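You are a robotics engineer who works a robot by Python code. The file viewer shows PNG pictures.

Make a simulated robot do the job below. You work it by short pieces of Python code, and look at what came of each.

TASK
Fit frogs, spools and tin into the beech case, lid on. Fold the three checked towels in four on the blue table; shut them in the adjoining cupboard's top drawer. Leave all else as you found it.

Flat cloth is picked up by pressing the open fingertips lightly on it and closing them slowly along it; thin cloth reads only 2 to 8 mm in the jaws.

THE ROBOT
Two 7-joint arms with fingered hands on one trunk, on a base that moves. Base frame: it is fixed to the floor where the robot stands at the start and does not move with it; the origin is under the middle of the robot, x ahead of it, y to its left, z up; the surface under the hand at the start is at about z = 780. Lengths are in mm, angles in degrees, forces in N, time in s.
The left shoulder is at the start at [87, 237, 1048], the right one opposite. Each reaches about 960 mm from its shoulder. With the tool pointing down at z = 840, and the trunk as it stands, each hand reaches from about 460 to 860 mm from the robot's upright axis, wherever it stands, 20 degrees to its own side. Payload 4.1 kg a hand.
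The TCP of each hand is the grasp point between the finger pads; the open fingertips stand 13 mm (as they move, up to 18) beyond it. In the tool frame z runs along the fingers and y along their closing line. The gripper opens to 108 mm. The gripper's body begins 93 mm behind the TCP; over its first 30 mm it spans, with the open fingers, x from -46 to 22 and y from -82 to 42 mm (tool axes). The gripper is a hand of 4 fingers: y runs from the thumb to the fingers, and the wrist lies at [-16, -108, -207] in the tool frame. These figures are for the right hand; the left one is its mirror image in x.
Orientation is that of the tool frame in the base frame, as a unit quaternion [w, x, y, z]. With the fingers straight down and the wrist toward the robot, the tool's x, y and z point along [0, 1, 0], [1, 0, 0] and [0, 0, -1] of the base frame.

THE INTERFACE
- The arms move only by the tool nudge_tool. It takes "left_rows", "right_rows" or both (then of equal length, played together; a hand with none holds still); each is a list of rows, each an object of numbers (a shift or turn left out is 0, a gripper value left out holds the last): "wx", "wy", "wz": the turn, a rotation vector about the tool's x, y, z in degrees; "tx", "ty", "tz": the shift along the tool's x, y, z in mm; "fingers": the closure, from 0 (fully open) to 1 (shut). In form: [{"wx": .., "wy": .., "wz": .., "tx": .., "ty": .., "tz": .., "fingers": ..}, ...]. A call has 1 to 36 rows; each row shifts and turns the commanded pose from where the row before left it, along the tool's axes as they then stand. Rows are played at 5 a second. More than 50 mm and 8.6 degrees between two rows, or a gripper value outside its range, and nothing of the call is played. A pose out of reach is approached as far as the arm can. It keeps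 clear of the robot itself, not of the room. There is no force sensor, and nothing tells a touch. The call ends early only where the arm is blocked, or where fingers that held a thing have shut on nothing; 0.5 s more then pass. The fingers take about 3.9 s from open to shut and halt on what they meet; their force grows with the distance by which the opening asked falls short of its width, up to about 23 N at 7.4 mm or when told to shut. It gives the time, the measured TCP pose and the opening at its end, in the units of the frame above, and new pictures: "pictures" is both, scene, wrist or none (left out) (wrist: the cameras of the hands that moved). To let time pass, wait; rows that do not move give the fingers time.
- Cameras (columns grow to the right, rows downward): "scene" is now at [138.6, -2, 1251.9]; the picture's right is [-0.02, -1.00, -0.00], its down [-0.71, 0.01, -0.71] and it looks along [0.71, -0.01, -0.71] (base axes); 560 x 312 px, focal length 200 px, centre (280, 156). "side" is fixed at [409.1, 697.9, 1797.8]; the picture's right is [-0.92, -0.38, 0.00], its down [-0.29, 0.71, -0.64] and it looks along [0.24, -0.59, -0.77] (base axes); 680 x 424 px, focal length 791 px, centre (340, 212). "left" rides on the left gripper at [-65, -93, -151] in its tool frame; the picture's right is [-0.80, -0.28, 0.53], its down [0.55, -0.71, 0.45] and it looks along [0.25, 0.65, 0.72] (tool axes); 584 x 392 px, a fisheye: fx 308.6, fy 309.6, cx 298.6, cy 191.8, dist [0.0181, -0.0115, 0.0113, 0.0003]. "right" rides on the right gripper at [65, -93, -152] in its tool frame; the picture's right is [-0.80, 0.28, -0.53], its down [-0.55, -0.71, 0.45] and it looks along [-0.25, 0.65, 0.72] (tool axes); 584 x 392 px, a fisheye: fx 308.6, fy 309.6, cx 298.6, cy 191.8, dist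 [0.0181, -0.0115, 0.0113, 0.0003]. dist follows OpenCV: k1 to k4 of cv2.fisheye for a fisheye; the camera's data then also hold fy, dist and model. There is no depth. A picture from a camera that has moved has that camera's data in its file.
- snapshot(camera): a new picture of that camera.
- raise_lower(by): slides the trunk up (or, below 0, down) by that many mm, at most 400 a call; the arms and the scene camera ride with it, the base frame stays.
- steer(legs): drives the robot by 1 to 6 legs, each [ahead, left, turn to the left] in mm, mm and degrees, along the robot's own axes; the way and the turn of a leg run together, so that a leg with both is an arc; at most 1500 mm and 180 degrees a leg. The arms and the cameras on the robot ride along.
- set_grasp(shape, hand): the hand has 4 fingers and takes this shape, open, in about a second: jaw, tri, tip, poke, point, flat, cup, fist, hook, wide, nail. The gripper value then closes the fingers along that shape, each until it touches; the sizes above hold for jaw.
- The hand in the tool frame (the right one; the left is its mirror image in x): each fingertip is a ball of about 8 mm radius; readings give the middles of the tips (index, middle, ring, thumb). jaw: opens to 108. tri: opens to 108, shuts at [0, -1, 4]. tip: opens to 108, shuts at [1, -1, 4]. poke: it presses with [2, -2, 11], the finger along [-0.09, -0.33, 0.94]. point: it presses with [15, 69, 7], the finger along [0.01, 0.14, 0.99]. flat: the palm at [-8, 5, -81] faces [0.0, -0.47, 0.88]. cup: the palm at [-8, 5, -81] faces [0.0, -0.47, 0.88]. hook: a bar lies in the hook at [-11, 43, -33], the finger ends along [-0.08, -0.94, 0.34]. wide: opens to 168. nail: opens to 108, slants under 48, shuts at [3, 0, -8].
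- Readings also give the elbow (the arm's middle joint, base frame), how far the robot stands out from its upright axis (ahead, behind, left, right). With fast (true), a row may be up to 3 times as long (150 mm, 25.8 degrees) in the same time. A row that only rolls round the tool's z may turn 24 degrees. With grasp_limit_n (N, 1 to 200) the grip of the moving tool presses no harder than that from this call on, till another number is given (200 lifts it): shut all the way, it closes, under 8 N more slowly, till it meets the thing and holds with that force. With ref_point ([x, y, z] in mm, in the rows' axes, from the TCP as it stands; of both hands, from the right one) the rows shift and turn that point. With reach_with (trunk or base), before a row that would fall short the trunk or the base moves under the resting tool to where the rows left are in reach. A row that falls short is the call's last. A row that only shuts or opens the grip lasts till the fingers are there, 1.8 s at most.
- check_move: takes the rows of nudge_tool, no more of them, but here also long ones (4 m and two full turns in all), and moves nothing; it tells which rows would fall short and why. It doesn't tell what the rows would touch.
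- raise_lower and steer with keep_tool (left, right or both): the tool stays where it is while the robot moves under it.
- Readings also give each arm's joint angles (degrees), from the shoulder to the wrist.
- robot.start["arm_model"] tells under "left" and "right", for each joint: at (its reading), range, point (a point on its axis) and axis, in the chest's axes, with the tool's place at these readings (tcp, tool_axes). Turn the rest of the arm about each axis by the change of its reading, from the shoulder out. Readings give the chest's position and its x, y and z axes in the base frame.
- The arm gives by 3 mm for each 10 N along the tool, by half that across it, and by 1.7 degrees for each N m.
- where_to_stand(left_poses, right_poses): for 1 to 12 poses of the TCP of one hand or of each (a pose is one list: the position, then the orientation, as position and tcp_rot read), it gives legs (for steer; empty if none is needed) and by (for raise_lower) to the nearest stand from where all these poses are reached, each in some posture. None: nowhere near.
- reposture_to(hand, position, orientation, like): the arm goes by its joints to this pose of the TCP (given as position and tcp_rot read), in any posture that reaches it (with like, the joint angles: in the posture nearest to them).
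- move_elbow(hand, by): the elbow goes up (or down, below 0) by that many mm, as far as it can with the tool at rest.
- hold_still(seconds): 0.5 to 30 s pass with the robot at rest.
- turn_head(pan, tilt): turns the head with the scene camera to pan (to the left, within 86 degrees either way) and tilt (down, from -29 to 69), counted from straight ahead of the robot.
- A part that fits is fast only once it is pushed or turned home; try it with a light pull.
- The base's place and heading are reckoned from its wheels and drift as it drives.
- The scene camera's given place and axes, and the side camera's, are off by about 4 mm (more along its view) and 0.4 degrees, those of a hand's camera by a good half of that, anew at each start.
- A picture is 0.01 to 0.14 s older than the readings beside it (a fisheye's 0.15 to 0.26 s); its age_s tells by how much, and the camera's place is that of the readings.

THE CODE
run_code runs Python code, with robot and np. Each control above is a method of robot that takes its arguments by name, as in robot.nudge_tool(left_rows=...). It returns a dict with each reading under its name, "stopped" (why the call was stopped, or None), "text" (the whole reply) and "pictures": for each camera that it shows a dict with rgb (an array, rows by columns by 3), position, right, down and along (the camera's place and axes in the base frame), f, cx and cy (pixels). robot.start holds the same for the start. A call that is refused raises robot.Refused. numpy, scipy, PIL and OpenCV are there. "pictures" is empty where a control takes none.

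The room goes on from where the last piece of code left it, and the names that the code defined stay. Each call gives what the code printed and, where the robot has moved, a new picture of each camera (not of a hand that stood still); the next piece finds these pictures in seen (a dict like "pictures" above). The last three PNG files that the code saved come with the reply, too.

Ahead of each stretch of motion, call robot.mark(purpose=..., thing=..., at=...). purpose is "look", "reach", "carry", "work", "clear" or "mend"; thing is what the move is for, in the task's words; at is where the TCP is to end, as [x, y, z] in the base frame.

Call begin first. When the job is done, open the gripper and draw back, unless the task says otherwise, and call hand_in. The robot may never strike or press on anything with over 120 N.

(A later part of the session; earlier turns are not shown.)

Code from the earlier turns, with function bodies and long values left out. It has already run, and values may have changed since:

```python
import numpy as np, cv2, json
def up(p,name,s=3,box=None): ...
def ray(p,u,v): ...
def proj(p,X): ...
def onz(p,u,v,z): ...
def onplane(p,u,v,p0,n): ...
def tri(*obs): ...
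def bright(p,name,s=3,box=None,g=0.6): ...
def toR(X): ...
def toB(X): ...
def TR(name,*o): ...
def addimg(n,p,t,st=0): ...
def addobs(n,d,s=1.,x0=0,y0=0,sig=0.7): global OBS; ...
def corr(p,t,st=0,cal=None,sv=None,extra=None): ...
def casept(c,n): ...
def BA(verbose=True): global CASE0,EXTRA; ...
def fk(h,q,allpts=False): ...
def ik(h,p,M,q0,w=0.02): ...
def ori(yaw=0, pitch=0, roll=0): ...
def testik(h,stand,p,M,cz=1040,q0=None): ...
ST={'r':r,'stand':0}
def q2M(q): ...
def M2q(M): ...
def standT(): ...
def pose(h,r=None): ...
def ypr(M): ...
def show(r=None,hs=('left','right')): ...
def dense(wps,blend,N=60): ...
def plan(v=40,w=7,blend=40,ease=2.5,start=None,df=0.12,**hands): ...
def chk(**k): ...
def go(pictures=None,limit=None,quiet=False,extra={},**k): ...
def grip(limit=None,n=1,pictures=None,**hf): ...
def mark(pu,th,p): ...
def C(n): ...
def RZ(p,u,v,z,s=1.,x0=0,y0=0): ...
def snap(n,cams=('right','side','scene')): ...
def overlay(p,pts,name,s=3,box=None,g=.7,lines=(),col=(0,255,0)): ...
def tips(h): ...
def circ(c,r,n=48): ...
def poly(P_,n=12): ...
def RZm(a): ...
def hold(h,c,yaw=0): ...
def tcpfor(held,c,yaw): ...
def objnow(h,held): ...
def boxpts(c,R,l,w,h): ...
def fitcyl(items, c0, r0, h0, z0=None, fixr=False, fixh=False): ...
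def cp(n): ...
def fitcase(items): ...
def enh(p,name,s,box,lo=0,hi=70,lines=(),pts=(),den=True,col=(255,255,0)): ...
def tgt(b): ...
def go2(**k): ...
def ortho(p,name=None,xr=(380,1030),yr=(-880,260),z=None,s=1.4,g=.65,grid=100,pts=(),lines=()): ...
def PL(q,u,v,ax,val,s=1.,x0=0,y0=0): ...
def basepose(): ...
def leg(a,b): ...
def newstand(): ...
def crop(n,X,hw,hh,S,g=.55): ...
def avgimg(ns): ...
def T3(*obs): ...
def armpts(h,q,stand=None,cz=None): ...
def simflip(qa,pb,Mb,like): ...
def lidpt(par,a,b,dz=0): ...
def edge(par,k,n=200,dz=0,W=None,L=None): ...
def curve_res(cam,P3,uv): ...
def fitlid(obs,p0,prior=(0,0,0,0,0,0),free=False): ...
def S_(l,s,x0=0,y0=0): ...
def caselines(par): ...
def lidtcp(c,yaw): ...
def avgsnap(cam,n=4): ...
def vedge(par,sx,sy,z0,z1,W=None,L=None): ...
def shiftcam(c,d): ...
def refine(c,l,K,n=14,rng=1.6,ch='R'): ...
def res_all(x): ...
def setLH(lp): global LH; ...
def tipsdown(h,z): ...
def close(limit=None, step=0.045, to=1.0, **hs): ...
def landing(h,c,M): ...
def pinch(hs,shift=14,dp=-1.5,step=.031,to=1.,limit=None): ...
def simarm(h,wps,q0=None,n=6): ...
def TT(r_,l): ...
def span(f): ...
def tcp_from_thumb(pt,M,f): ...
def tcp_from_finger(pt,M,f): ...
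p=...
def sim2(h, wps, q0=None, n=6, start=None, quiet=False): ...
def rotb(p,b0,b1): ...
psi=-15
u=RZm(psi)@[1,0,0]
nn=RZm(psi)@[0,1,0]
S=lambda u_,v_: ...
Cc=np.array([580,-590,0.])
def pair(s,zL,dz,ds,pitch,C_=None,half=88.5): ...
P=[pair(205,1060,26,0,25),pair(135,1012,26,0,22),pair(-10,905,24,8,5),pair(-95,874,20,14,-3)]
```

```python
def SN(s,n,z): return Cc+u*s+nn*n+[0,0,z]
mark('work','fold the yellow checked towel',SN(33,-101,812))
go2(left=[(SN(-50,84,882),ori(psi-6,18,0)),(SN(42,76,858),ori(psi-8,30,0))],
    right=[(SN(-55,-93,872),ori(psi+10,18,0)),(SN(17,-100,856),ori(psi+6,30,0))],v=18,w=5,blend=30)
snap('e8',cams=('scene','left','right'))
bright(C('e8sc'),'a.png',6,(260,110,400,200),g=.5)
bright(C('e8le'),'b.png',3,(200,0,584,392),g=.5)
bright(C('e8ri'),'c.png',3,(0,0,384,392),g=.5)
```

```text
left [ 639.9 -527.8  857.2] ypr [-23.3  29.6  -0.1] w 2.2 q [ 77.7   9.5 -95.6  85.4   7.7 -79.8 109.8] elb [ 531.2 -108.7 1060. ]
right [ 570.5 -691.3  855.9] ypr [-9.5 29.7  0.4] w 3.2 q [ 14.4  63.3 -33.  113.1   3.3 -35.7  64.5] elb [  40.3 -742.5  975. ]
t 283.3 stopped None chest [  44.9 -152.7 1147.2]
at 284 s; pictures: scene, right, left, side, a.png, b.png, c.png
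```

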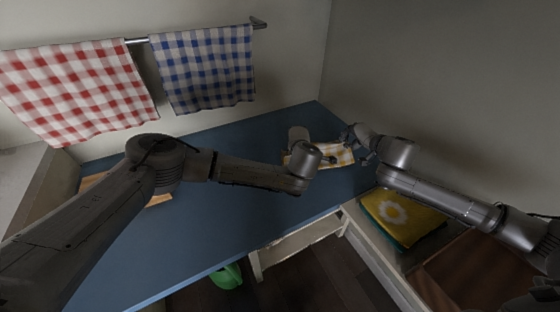

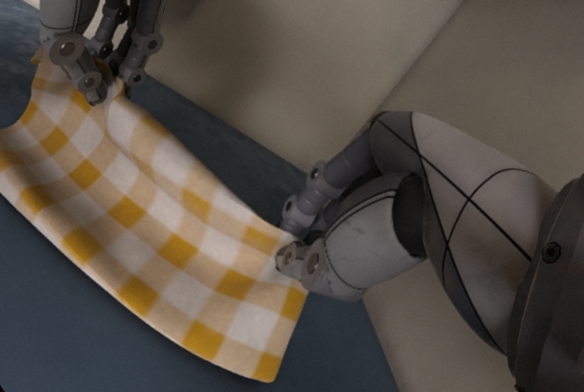

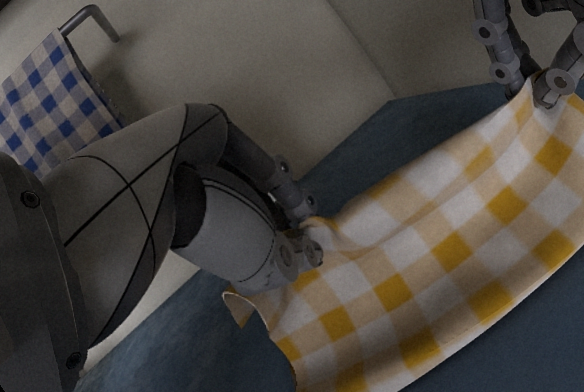

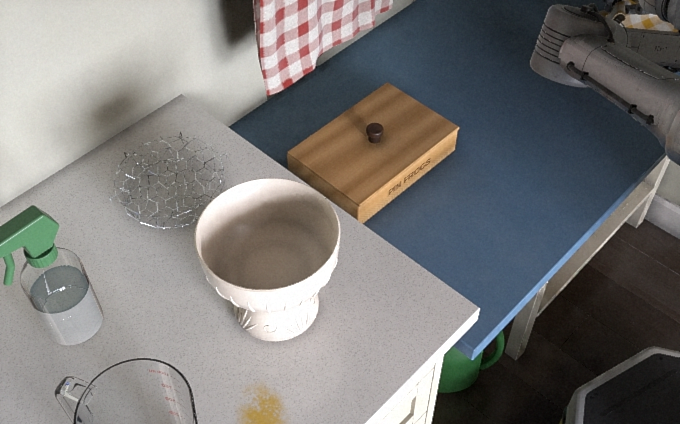

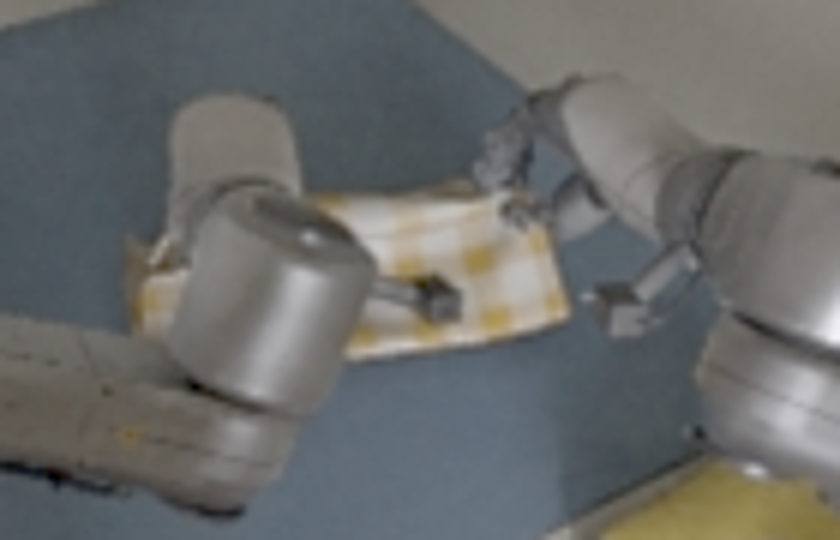

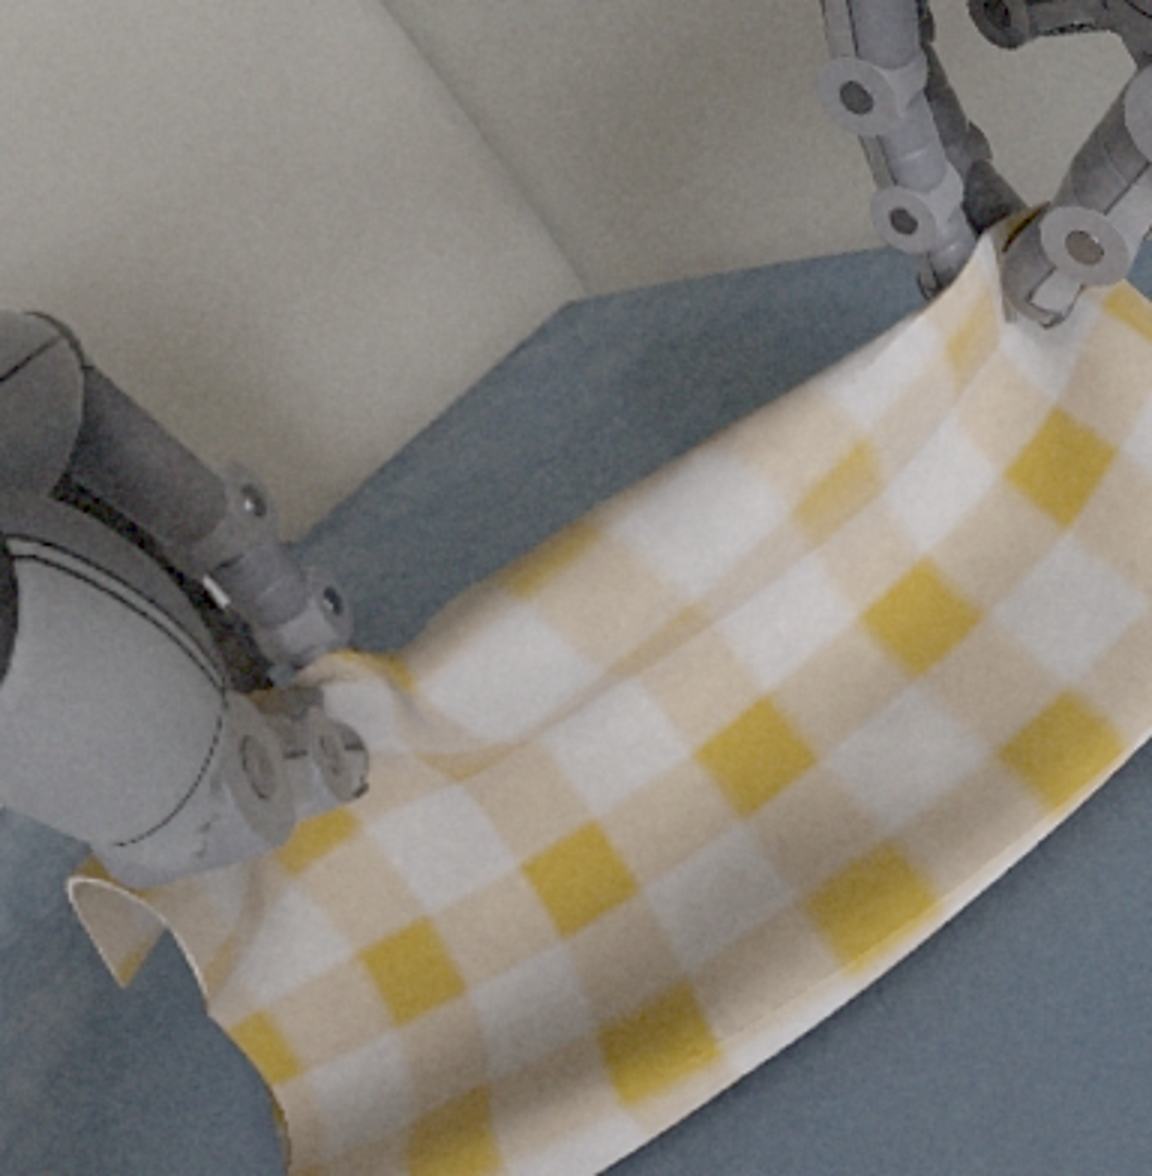

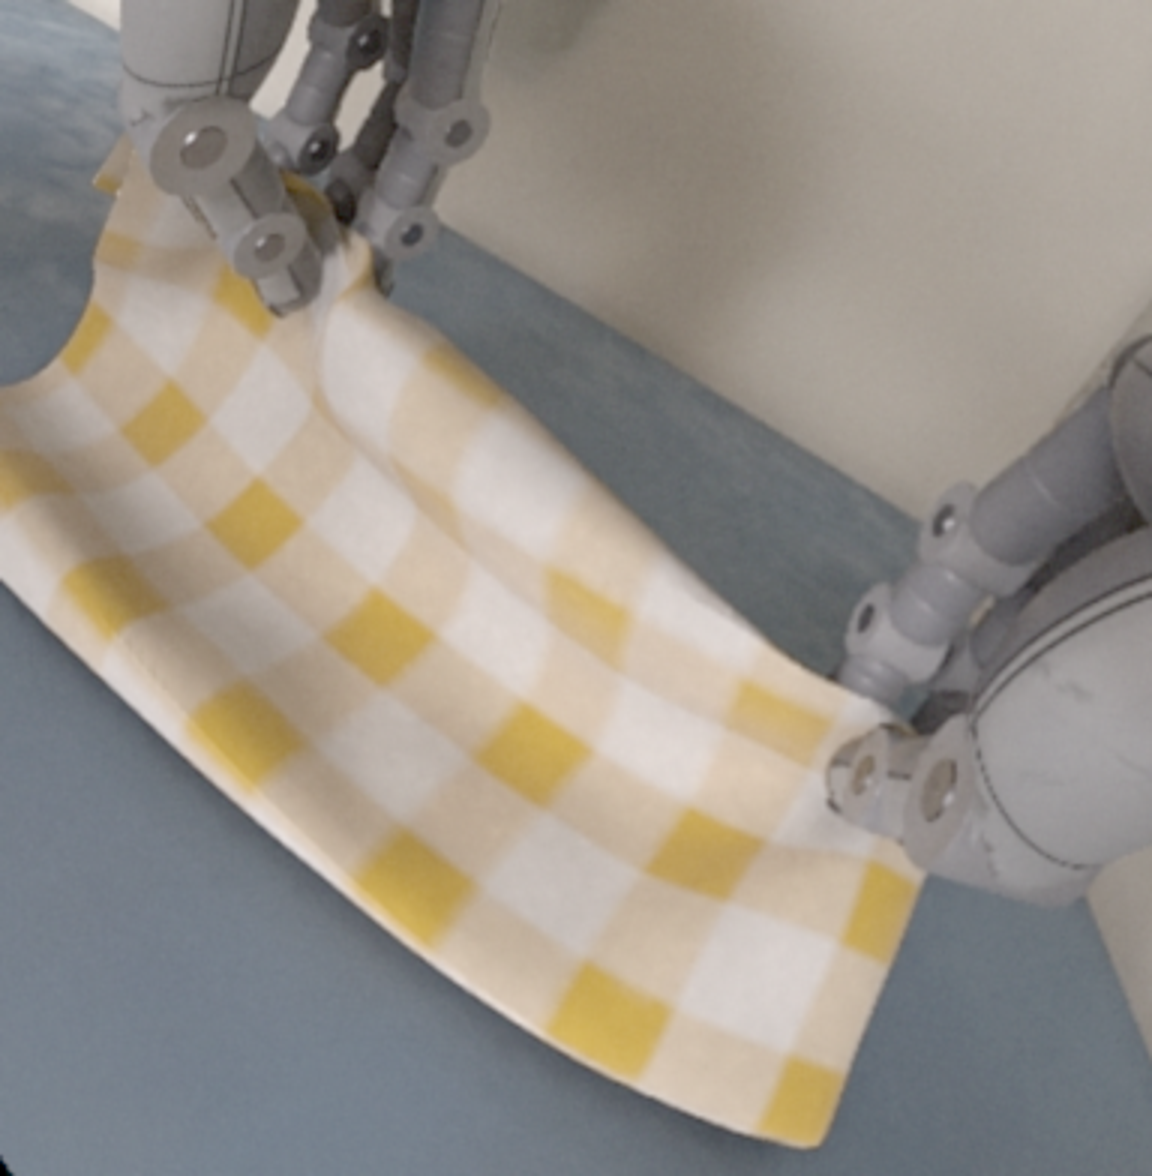

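```python
def sn(p): d=np.array(p)-Cc; return np.array([d@u,d@nn,p[2]]).round(1)
A=lambda a,b:('e8ri',a,b,3,0,0);B=lambda a,b:('e8le',a,b,3,200,0)
for nm,a,b in [('r4c2',(415,890),(1065,750)),('r4c3',(245,735),(872,908)),('r4c4',(112,598),(658,1045)),('r5c1',(708,853),(1062,466)),('r5c2',(533,753),(920,616)),('r5c3',(379,636),(755,755)),('r5c4',(254,522),(580,878)),('r5c5',(163,423),(412,970))]:
    X,e=T3(A(*a),B(*b));print(nm,sn(X),e)
for z in (795,805): print(z,[sn(RZ(C('e8ri'),a,b,z,3)) for a,b in [(0,580),(200,765),(420,955),(640,1085),(820,1147)]])
p=dict(C('e8si'));p['rgb']=avgsnap('side',6) if 'e8si' in globals().get('IM',{}) else None
```

```text
r4c2 [-32.5 -38.4 806.5] [1.5, 1.5]
r4c3 [-28.5   5.  805.9] [1.1, 1.1]
r4c4 [-23.6  47.7 803.9] [1.4, 1.4]
r5c1 [ -0.5 -81.  826.9] [1.1, 1.1]
r5c2 [  8.2 -41.  816.2] [1.5, 1.5]
r5c3 [ 13.1   1.7 812.3] [1.5, 1.5]
r5c4 [ 16.8  43.9 811. ] [1.3, 1.3]
r5c5 [ 23.1  84.5 810. ] [1.3, 1.3]
795 [array([-36.5,  71.2, 795. ]), array([-34.1,  10.5, 795. ]), array([-37.3, -44.9, 795. ]), array([-35.7, -92.5, 795. ]), array([ -28.5, -132.9,  795. ])]
805 [array([-44. ,  62.8, 805. ]), array([-41.7,   6.2, 805. ]), array([-44.7, -45.4, 805. ]), array([-43.2, -89.7, 805. ]), array([ -36.5, -127.4,  805. ])]
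Traceback (most recent call last):
  File "code150", line 6, in <module>
    p=dict(C('e8si'));p['rgb']=avgsnap('side',6) if 'e8si' in globals().get('IM',{}) else None
           ~^^^^^^^^
  File "code11", line 90, in C
    def C(n): return corr(*IMG[n],extra=EXTRA.get(n))
                           ~~~^^^
KeyError: 'e8si'
at 284 s; pictures: none, as the robot has not moved
```

```python
snap('e8',cams=('side',));p=dict(C('e8si'));p['rgb']=avgsnap('side',6)
overlay(p,[SN(112,n_,791) for n_ in (130,90,40,0,-60)],'a.png',10,(580,0,680,70),g=.7)
p=dict(C('e8sc'));p['rgb']=avgsnap('scene',6)
overlay(p,[SN(112,n_,791) for n_ in (130,90,40,0,-60,-134)],'b.png',10,(270,120,380,185),g=.5)
```

```text
at 284 s; pictures: a.png, b.png
```

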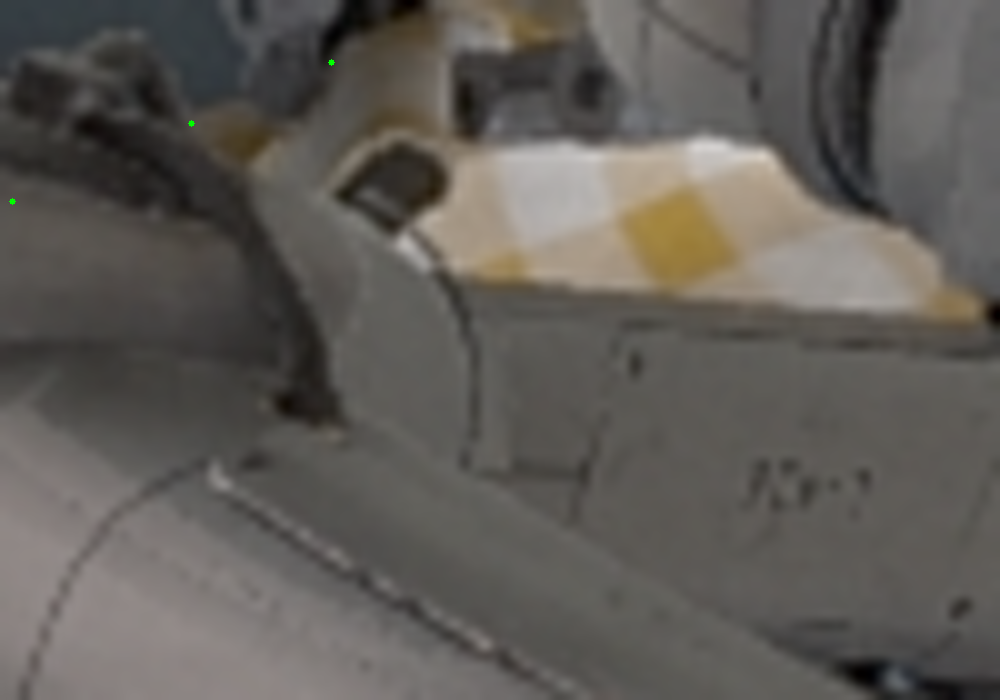

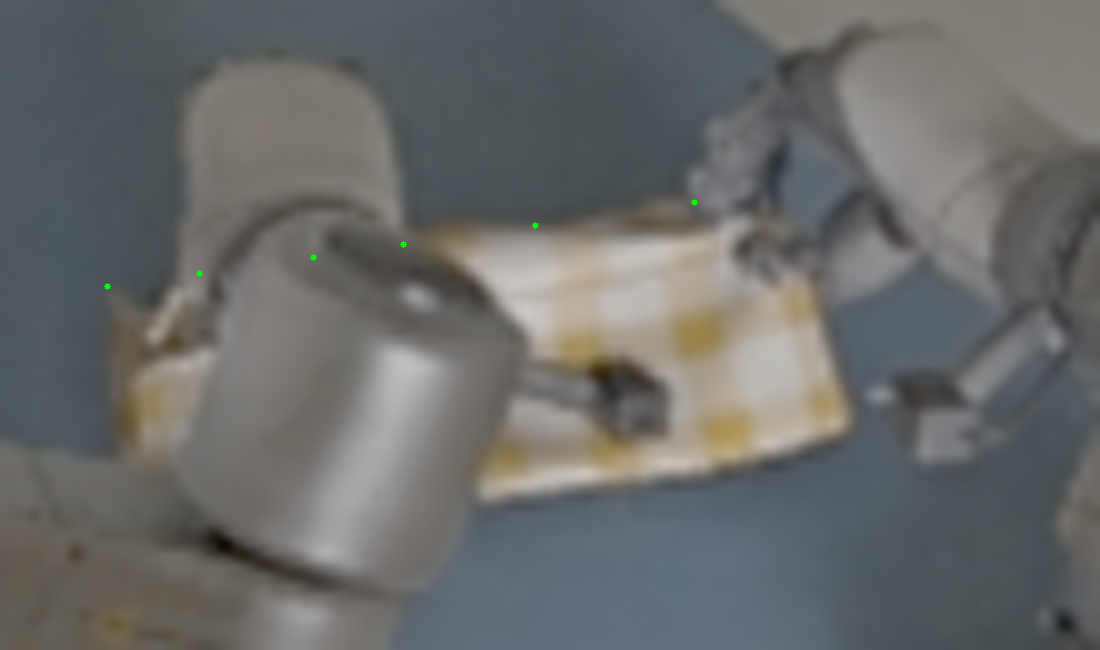

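```python
go2(left=[(SN(50,76,828),ori(psi-8,30,0)),(SN(57,76,813),ori(psi-8,20,0))],
    right=[(SN(19,-100,828),ori(psi+6,30,0)),(SN(26,-100,813),ori(psi+6,20,0))],v=10,w=4,blend=8,ease=1.5)
snap('e9',cams=('scene','left','right','side'))
bright(C('e9sc'),'a.png',6,(260,110,400,200),g=.5)
bright(C('e9le'),'b.png',3,(200,0,584,392),g=.5)
bright(C('e9ri'),'c.png',3,(0,0,384,392),g=.5)
```

```text
left [ 654.7 -531.6  813.4] ypr [-22.7  20.4  -0.1] w 1.3 q [ 75.8   7.5 -93.9  77.8  15.7 -72.5 105. ] elb [ 523.2 -115.9 1046. ]
right [ 578.9 -693.5  813. ] ypr [-8.7 20.1 -0.2] w 2.9 q [ 22.6  65.4 -43.2 109.   13.8 -38.1  61.4] elb [  72.  -753.1  999. ]
t 286.5 stopped None chest [  45.2 -152.7 1147.5]
at 287 s; pictures: scene, right, left, side, a.png, b.png, c.png
```

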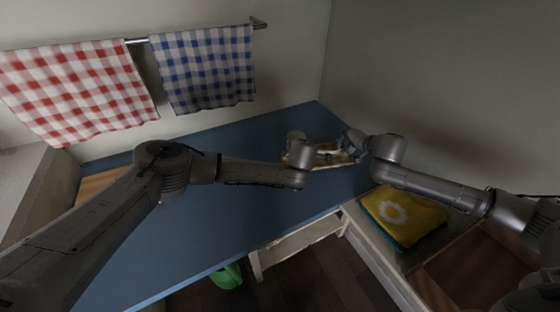

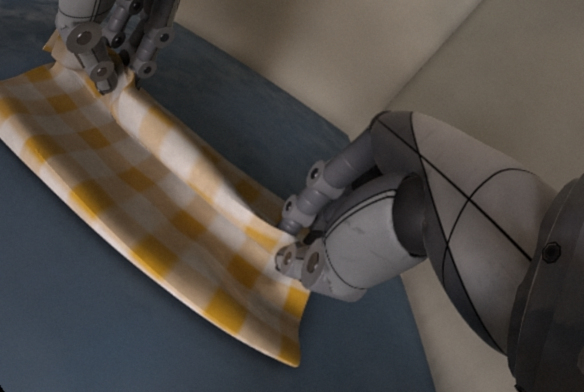

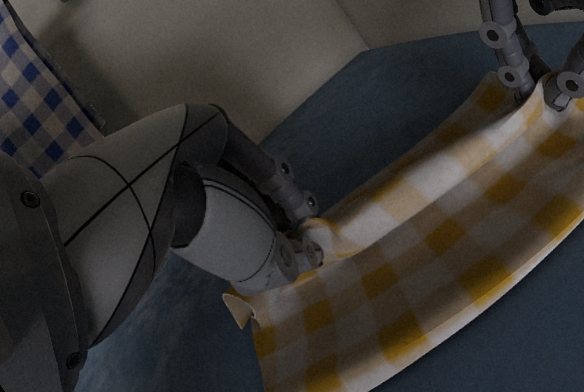

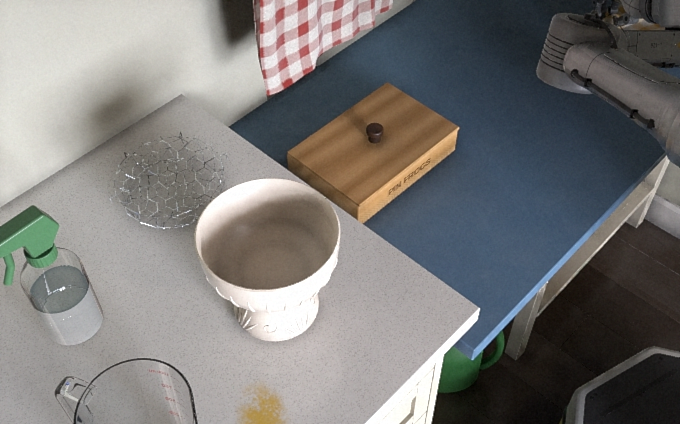

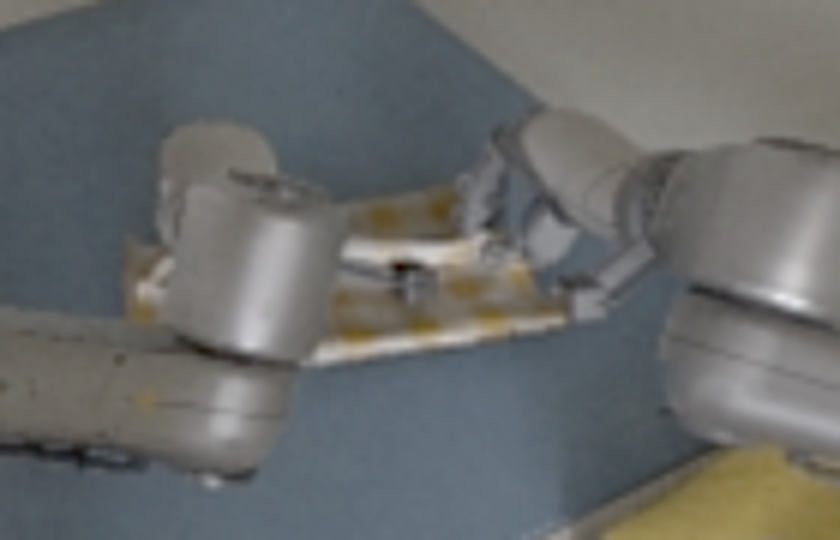

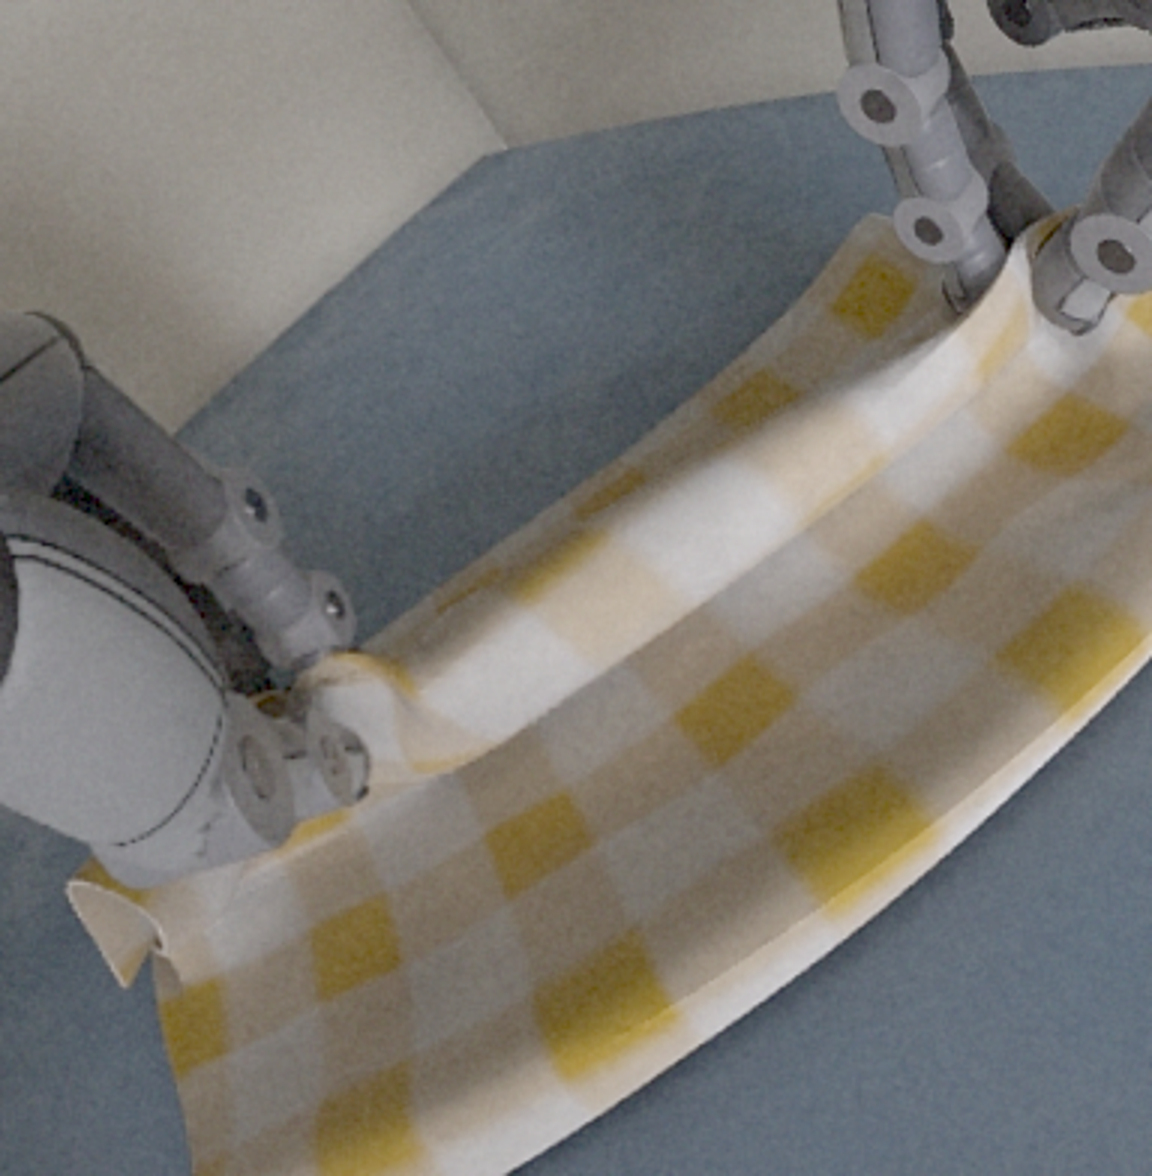

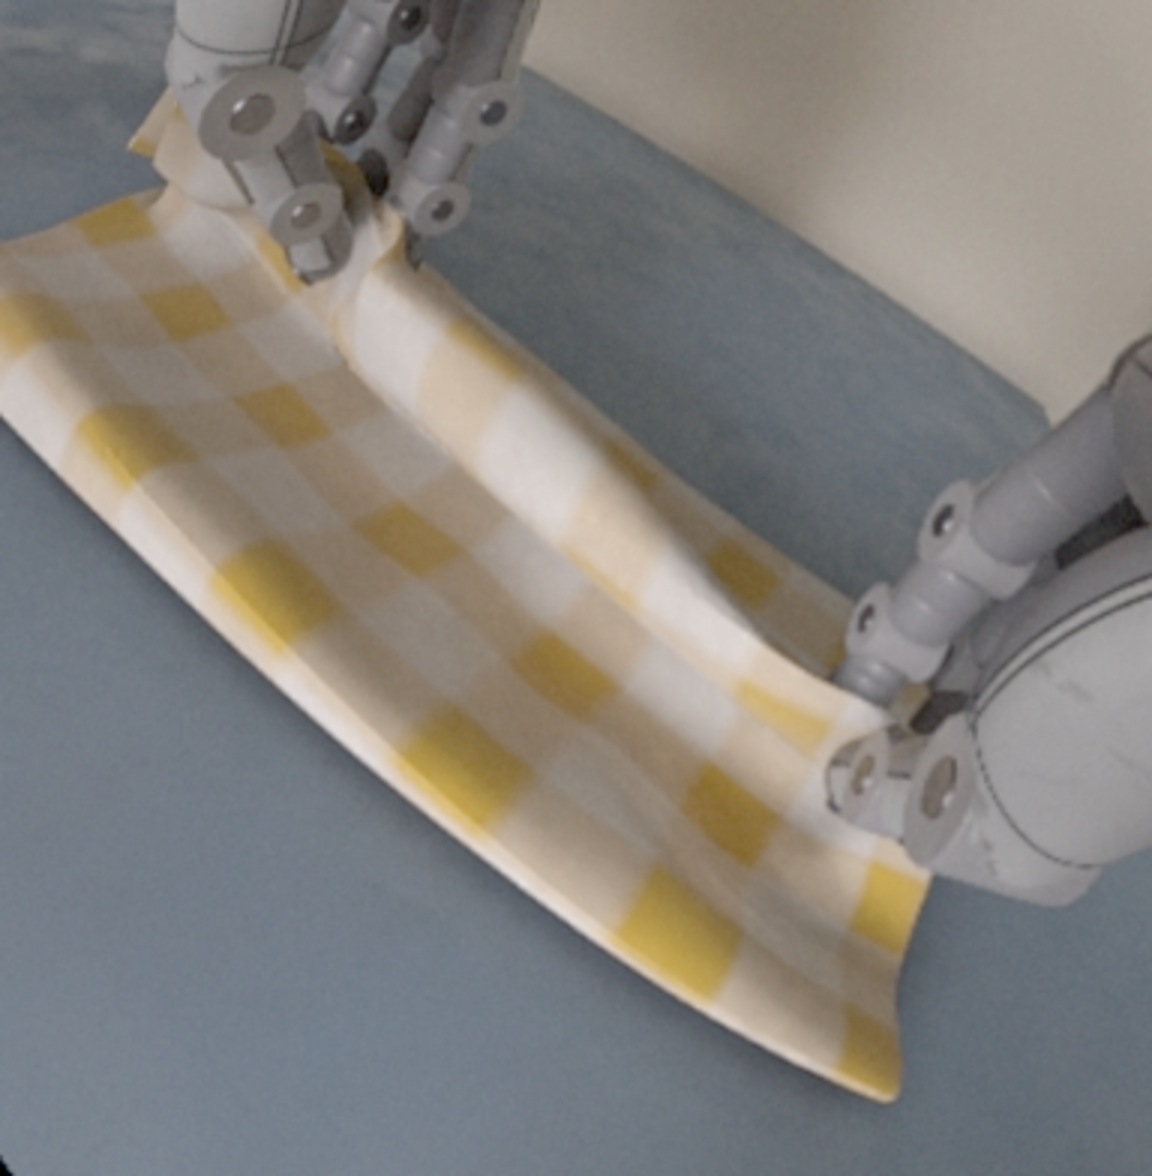

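```python
mark('clear','yellow checked towel',SN(40,-100,890))
go2(left=[(SN(60,76,808),ori(psi-8,8,0),.88),(SN(74,76,805),ori(psi-8,-1,0),.62),(SN(76,78,835),ori(psi-8,-4,0),.58),(SN(80,85,890),ori(psi-8,-10,0),.58)],
    right=[(SN(29,-100,808),ori(psi+6,8,0),.88),(SN(46,-100,805),ori(psi+6,-1,0),.58),(SN(48,-100,835),ori(psi+6,-4,0),.55),(SN(60,-100,890),ori(psi+6,-10,0),.55)],v=[10,10,14,24],w=5,blend=8,df=.05,ease=1.5)
snap('f0',cams=('scene','left','right','side'))
bright(C('f0sc'),'a.png',6,(260,110,400,200),g=.5)
bright(C('f0le'),'b.png',3,(200,0,584,392),g=.5)
bright(C('f0ri'),'c.png',3,(0,0,384,392),g=.5)
```

```text
left [ 679.3 -528.5  889.7] ypr [-23.3 -10.2  -0.2] w 43.5 q [ 87.9   6.2 -78.7  62.2  62.1 -72.7  71.5] elb [ 522.5 -151.4 1130. ]
right [ 612.  -702.1  890.1] ypr [-8.9 -9.9  0.1] w 47.4 q [ 57.3  66.9 -56.8  98.1  67.1 -65.7  37.6] elb [ 194.9 -756.5 1114. ]
t 290.8 stopped None chest [  46.1 -153.  1147. ]
at 291 s; pictures: scene, right, left, side, a.png, b.png, c.png
```

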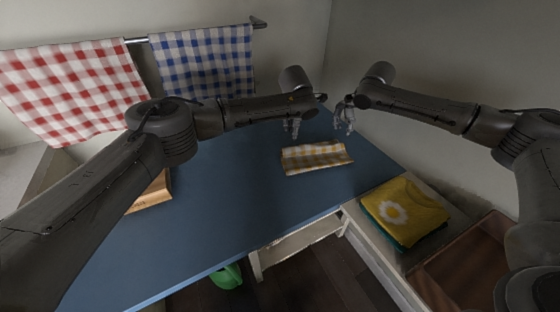

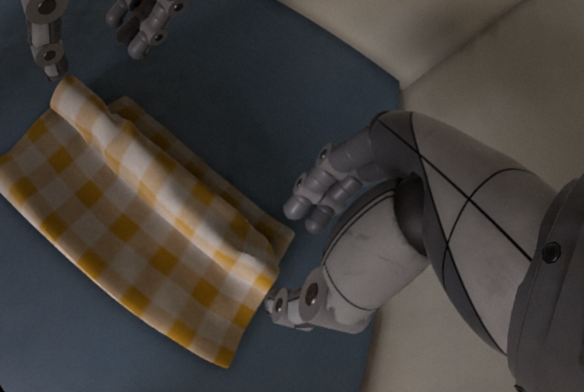

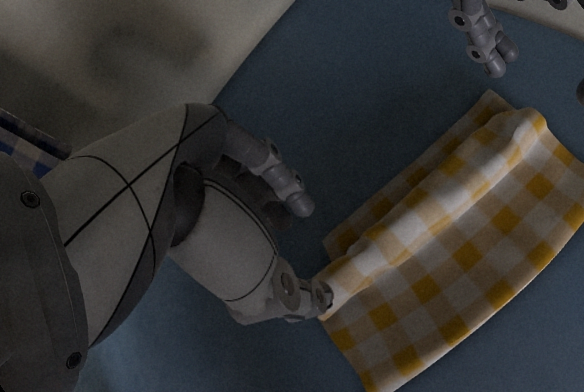

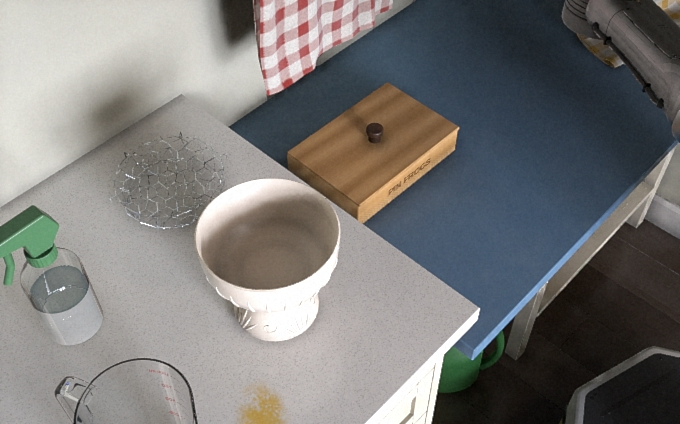

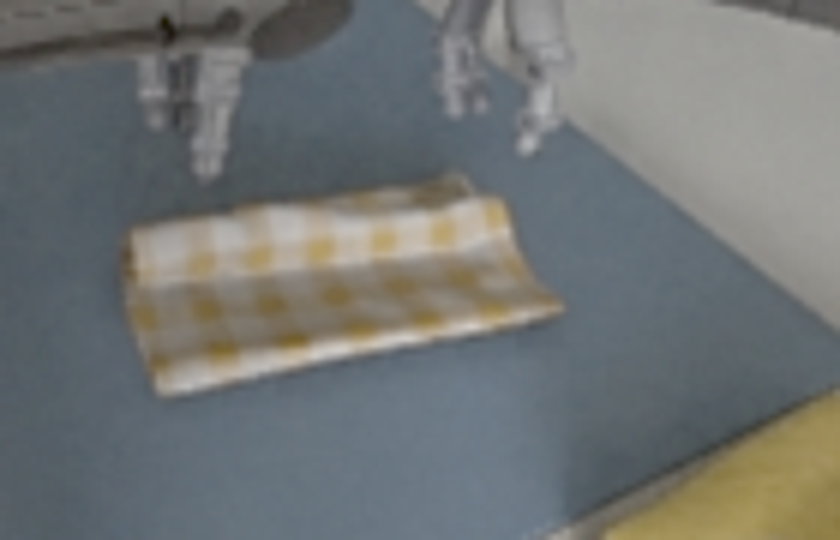

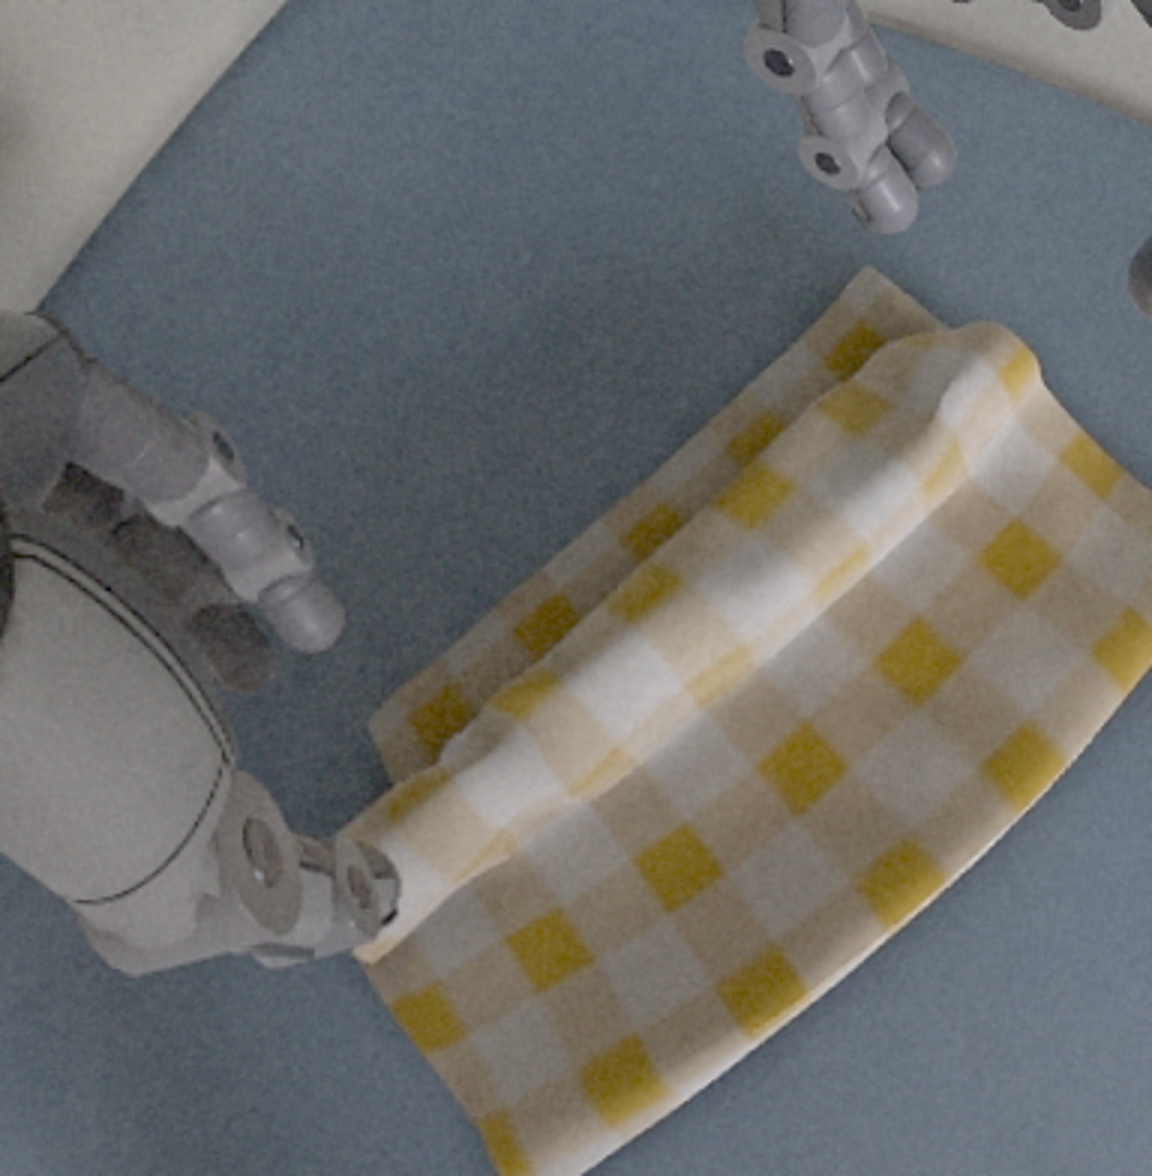

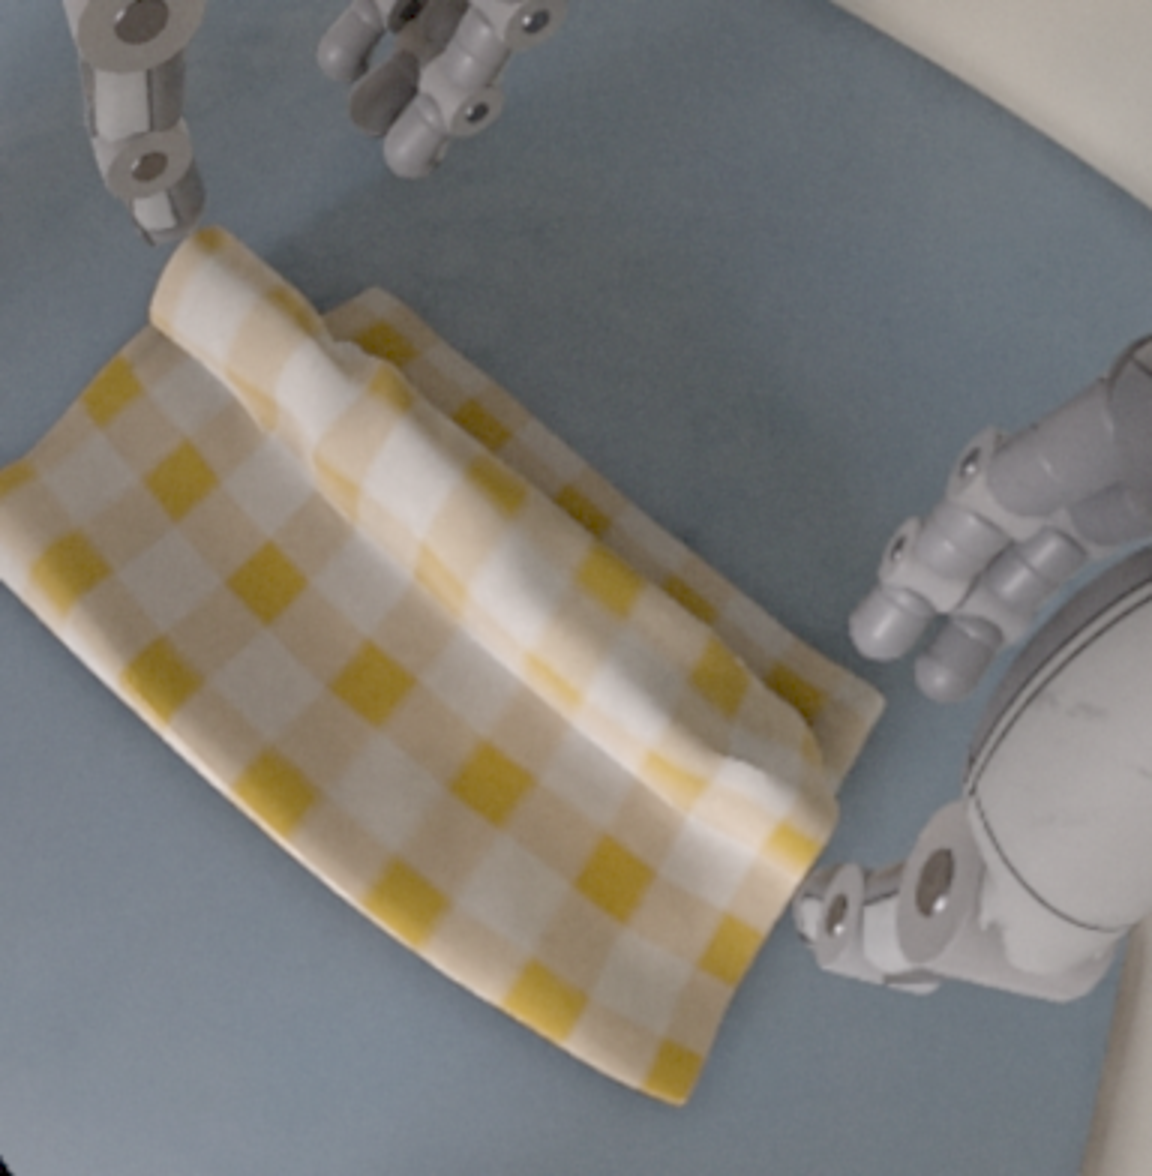

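```python
b2=np.array([-25,-185,-4.])
MLr=ori(-4,42,0);MRr=ori(4,42,0)
b0=np.array(basepose());cz=ST['r']['chest position'][2]
for h,y,M in(('left',-203,MLr),('right',-443,MRr)):
    p0,M0=pose(h);p1=rotb(p0,b0,b2);M1=RZm(b2[2]-b0[2])@M0
    sim2(h,[(b2,cz,p1,M1),(b2,cz,(790,y,1240),M),(b2,cz,(888,y,1197),M),(b2,cz,(860,y,1260),M),(b2,cz,(640,y+30,1240),ori(0,30,0)),(b2,cz,(790,y+76,1040),ori(0,20,0)),(b2,cz,(490,y+76,802),ori(0,0,0))])
bright(C('e8le'),'a.png',5,(0,0,200,200),g=.5)
bright(C('e7le'),'b.png',5,(0,0,200,200),g=.5)
bright(C('f0sc'),'c.png',7,(130,10,290,130),g=.6)
```

```text
left [ 681. -409.  890.] q [ 87.   6. -79.  61.  63. -72.  71.] e 0.0 el [ 444.  -83. 1128.] wr [ 616. -380. 1112.]
left [ 790 -203 1240] q [ 95.  43. -75.  95.  23. -72.  86.] e 0.0 el [ 447.  136. 1247.] wr [ 573. -172. 1321.]
left [ 888 -203 1197] q [ 92.  34. -78.  71.  21. -56.  84.] e 0.0 el [ 461.   89. 1216.] wr [ 671. -172. 1278.]
left [ 860 -203 1260] q [ 97.  37. -76.  76.  27. -60.  80.] e 0.0 el [ 453.   98. 1254.] wr [ 643. -172. 1341.]
left [ 640 -173 1240] q [ 99.  51. -69. 121.  44. -95.  92.] e 0.0 el [ 421.  177. 1291.] wr [ 443. -157. 1365.]
left [ 790 -127 1040] q [ 83.  46. -78.  96.  35. -70.  85.] e 0.0 el [ 441.  181. 1180.] wr [ 618. -111. 1197.]
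left [ 490 -127  802] q [ 61.  47. -90. 134.  23. -92. 109.] e 0.0 el [ 399.  227. 1045.] wr [ 382. -111. 1009.]
right [ 655. -593.  890.] q [ 57.  66. -57.  97.  67. -66.  37.] e 0.0 el [ 265. -739. 1111.] wr [ 585. -614. 1113.]
right [ 790 -443 1240] q [ 73.  54. -47.  97.  28. -57.  58.] e 0.0 el [ 346. -668. 1157.] wr [ 573. -474. 1321.]
right [ 888 -443 1197] q [ 76.  43. -51.  73.  27. -43.  52.] e 0.0 el [ 387. -607. 1145.] wr [ 671. -474. 1278.]
right [ 860 -443 1260] q [ 80.  47. -50.  78.  32. -49.  51.] e 0.0 el [ 380. -620. 1180.] wr [ 643. -474. 1341.]
right [ 640 -413 1240] q [ 77.  62. -45. 123.  43. -85.  68.] e 0.0 el [ 315. -700. 1200.] wr [ 443. -429. 1365.]
right [ 790 -367 1040] q [ 71.  42. -59.  92.  32. -68.  64.] e 0.0 el [ 381. -611. 1108.] wr [ 618. -383. 1197.]
right [ 490 -367  802] q [ 42.  52. -69. 133.  20. -86.  83.] e 0.0 el [ 256. -698.  982.] wr [ 382. -383. 1009.]
at 291 s; pictures: a.png, b.png, c.png
```

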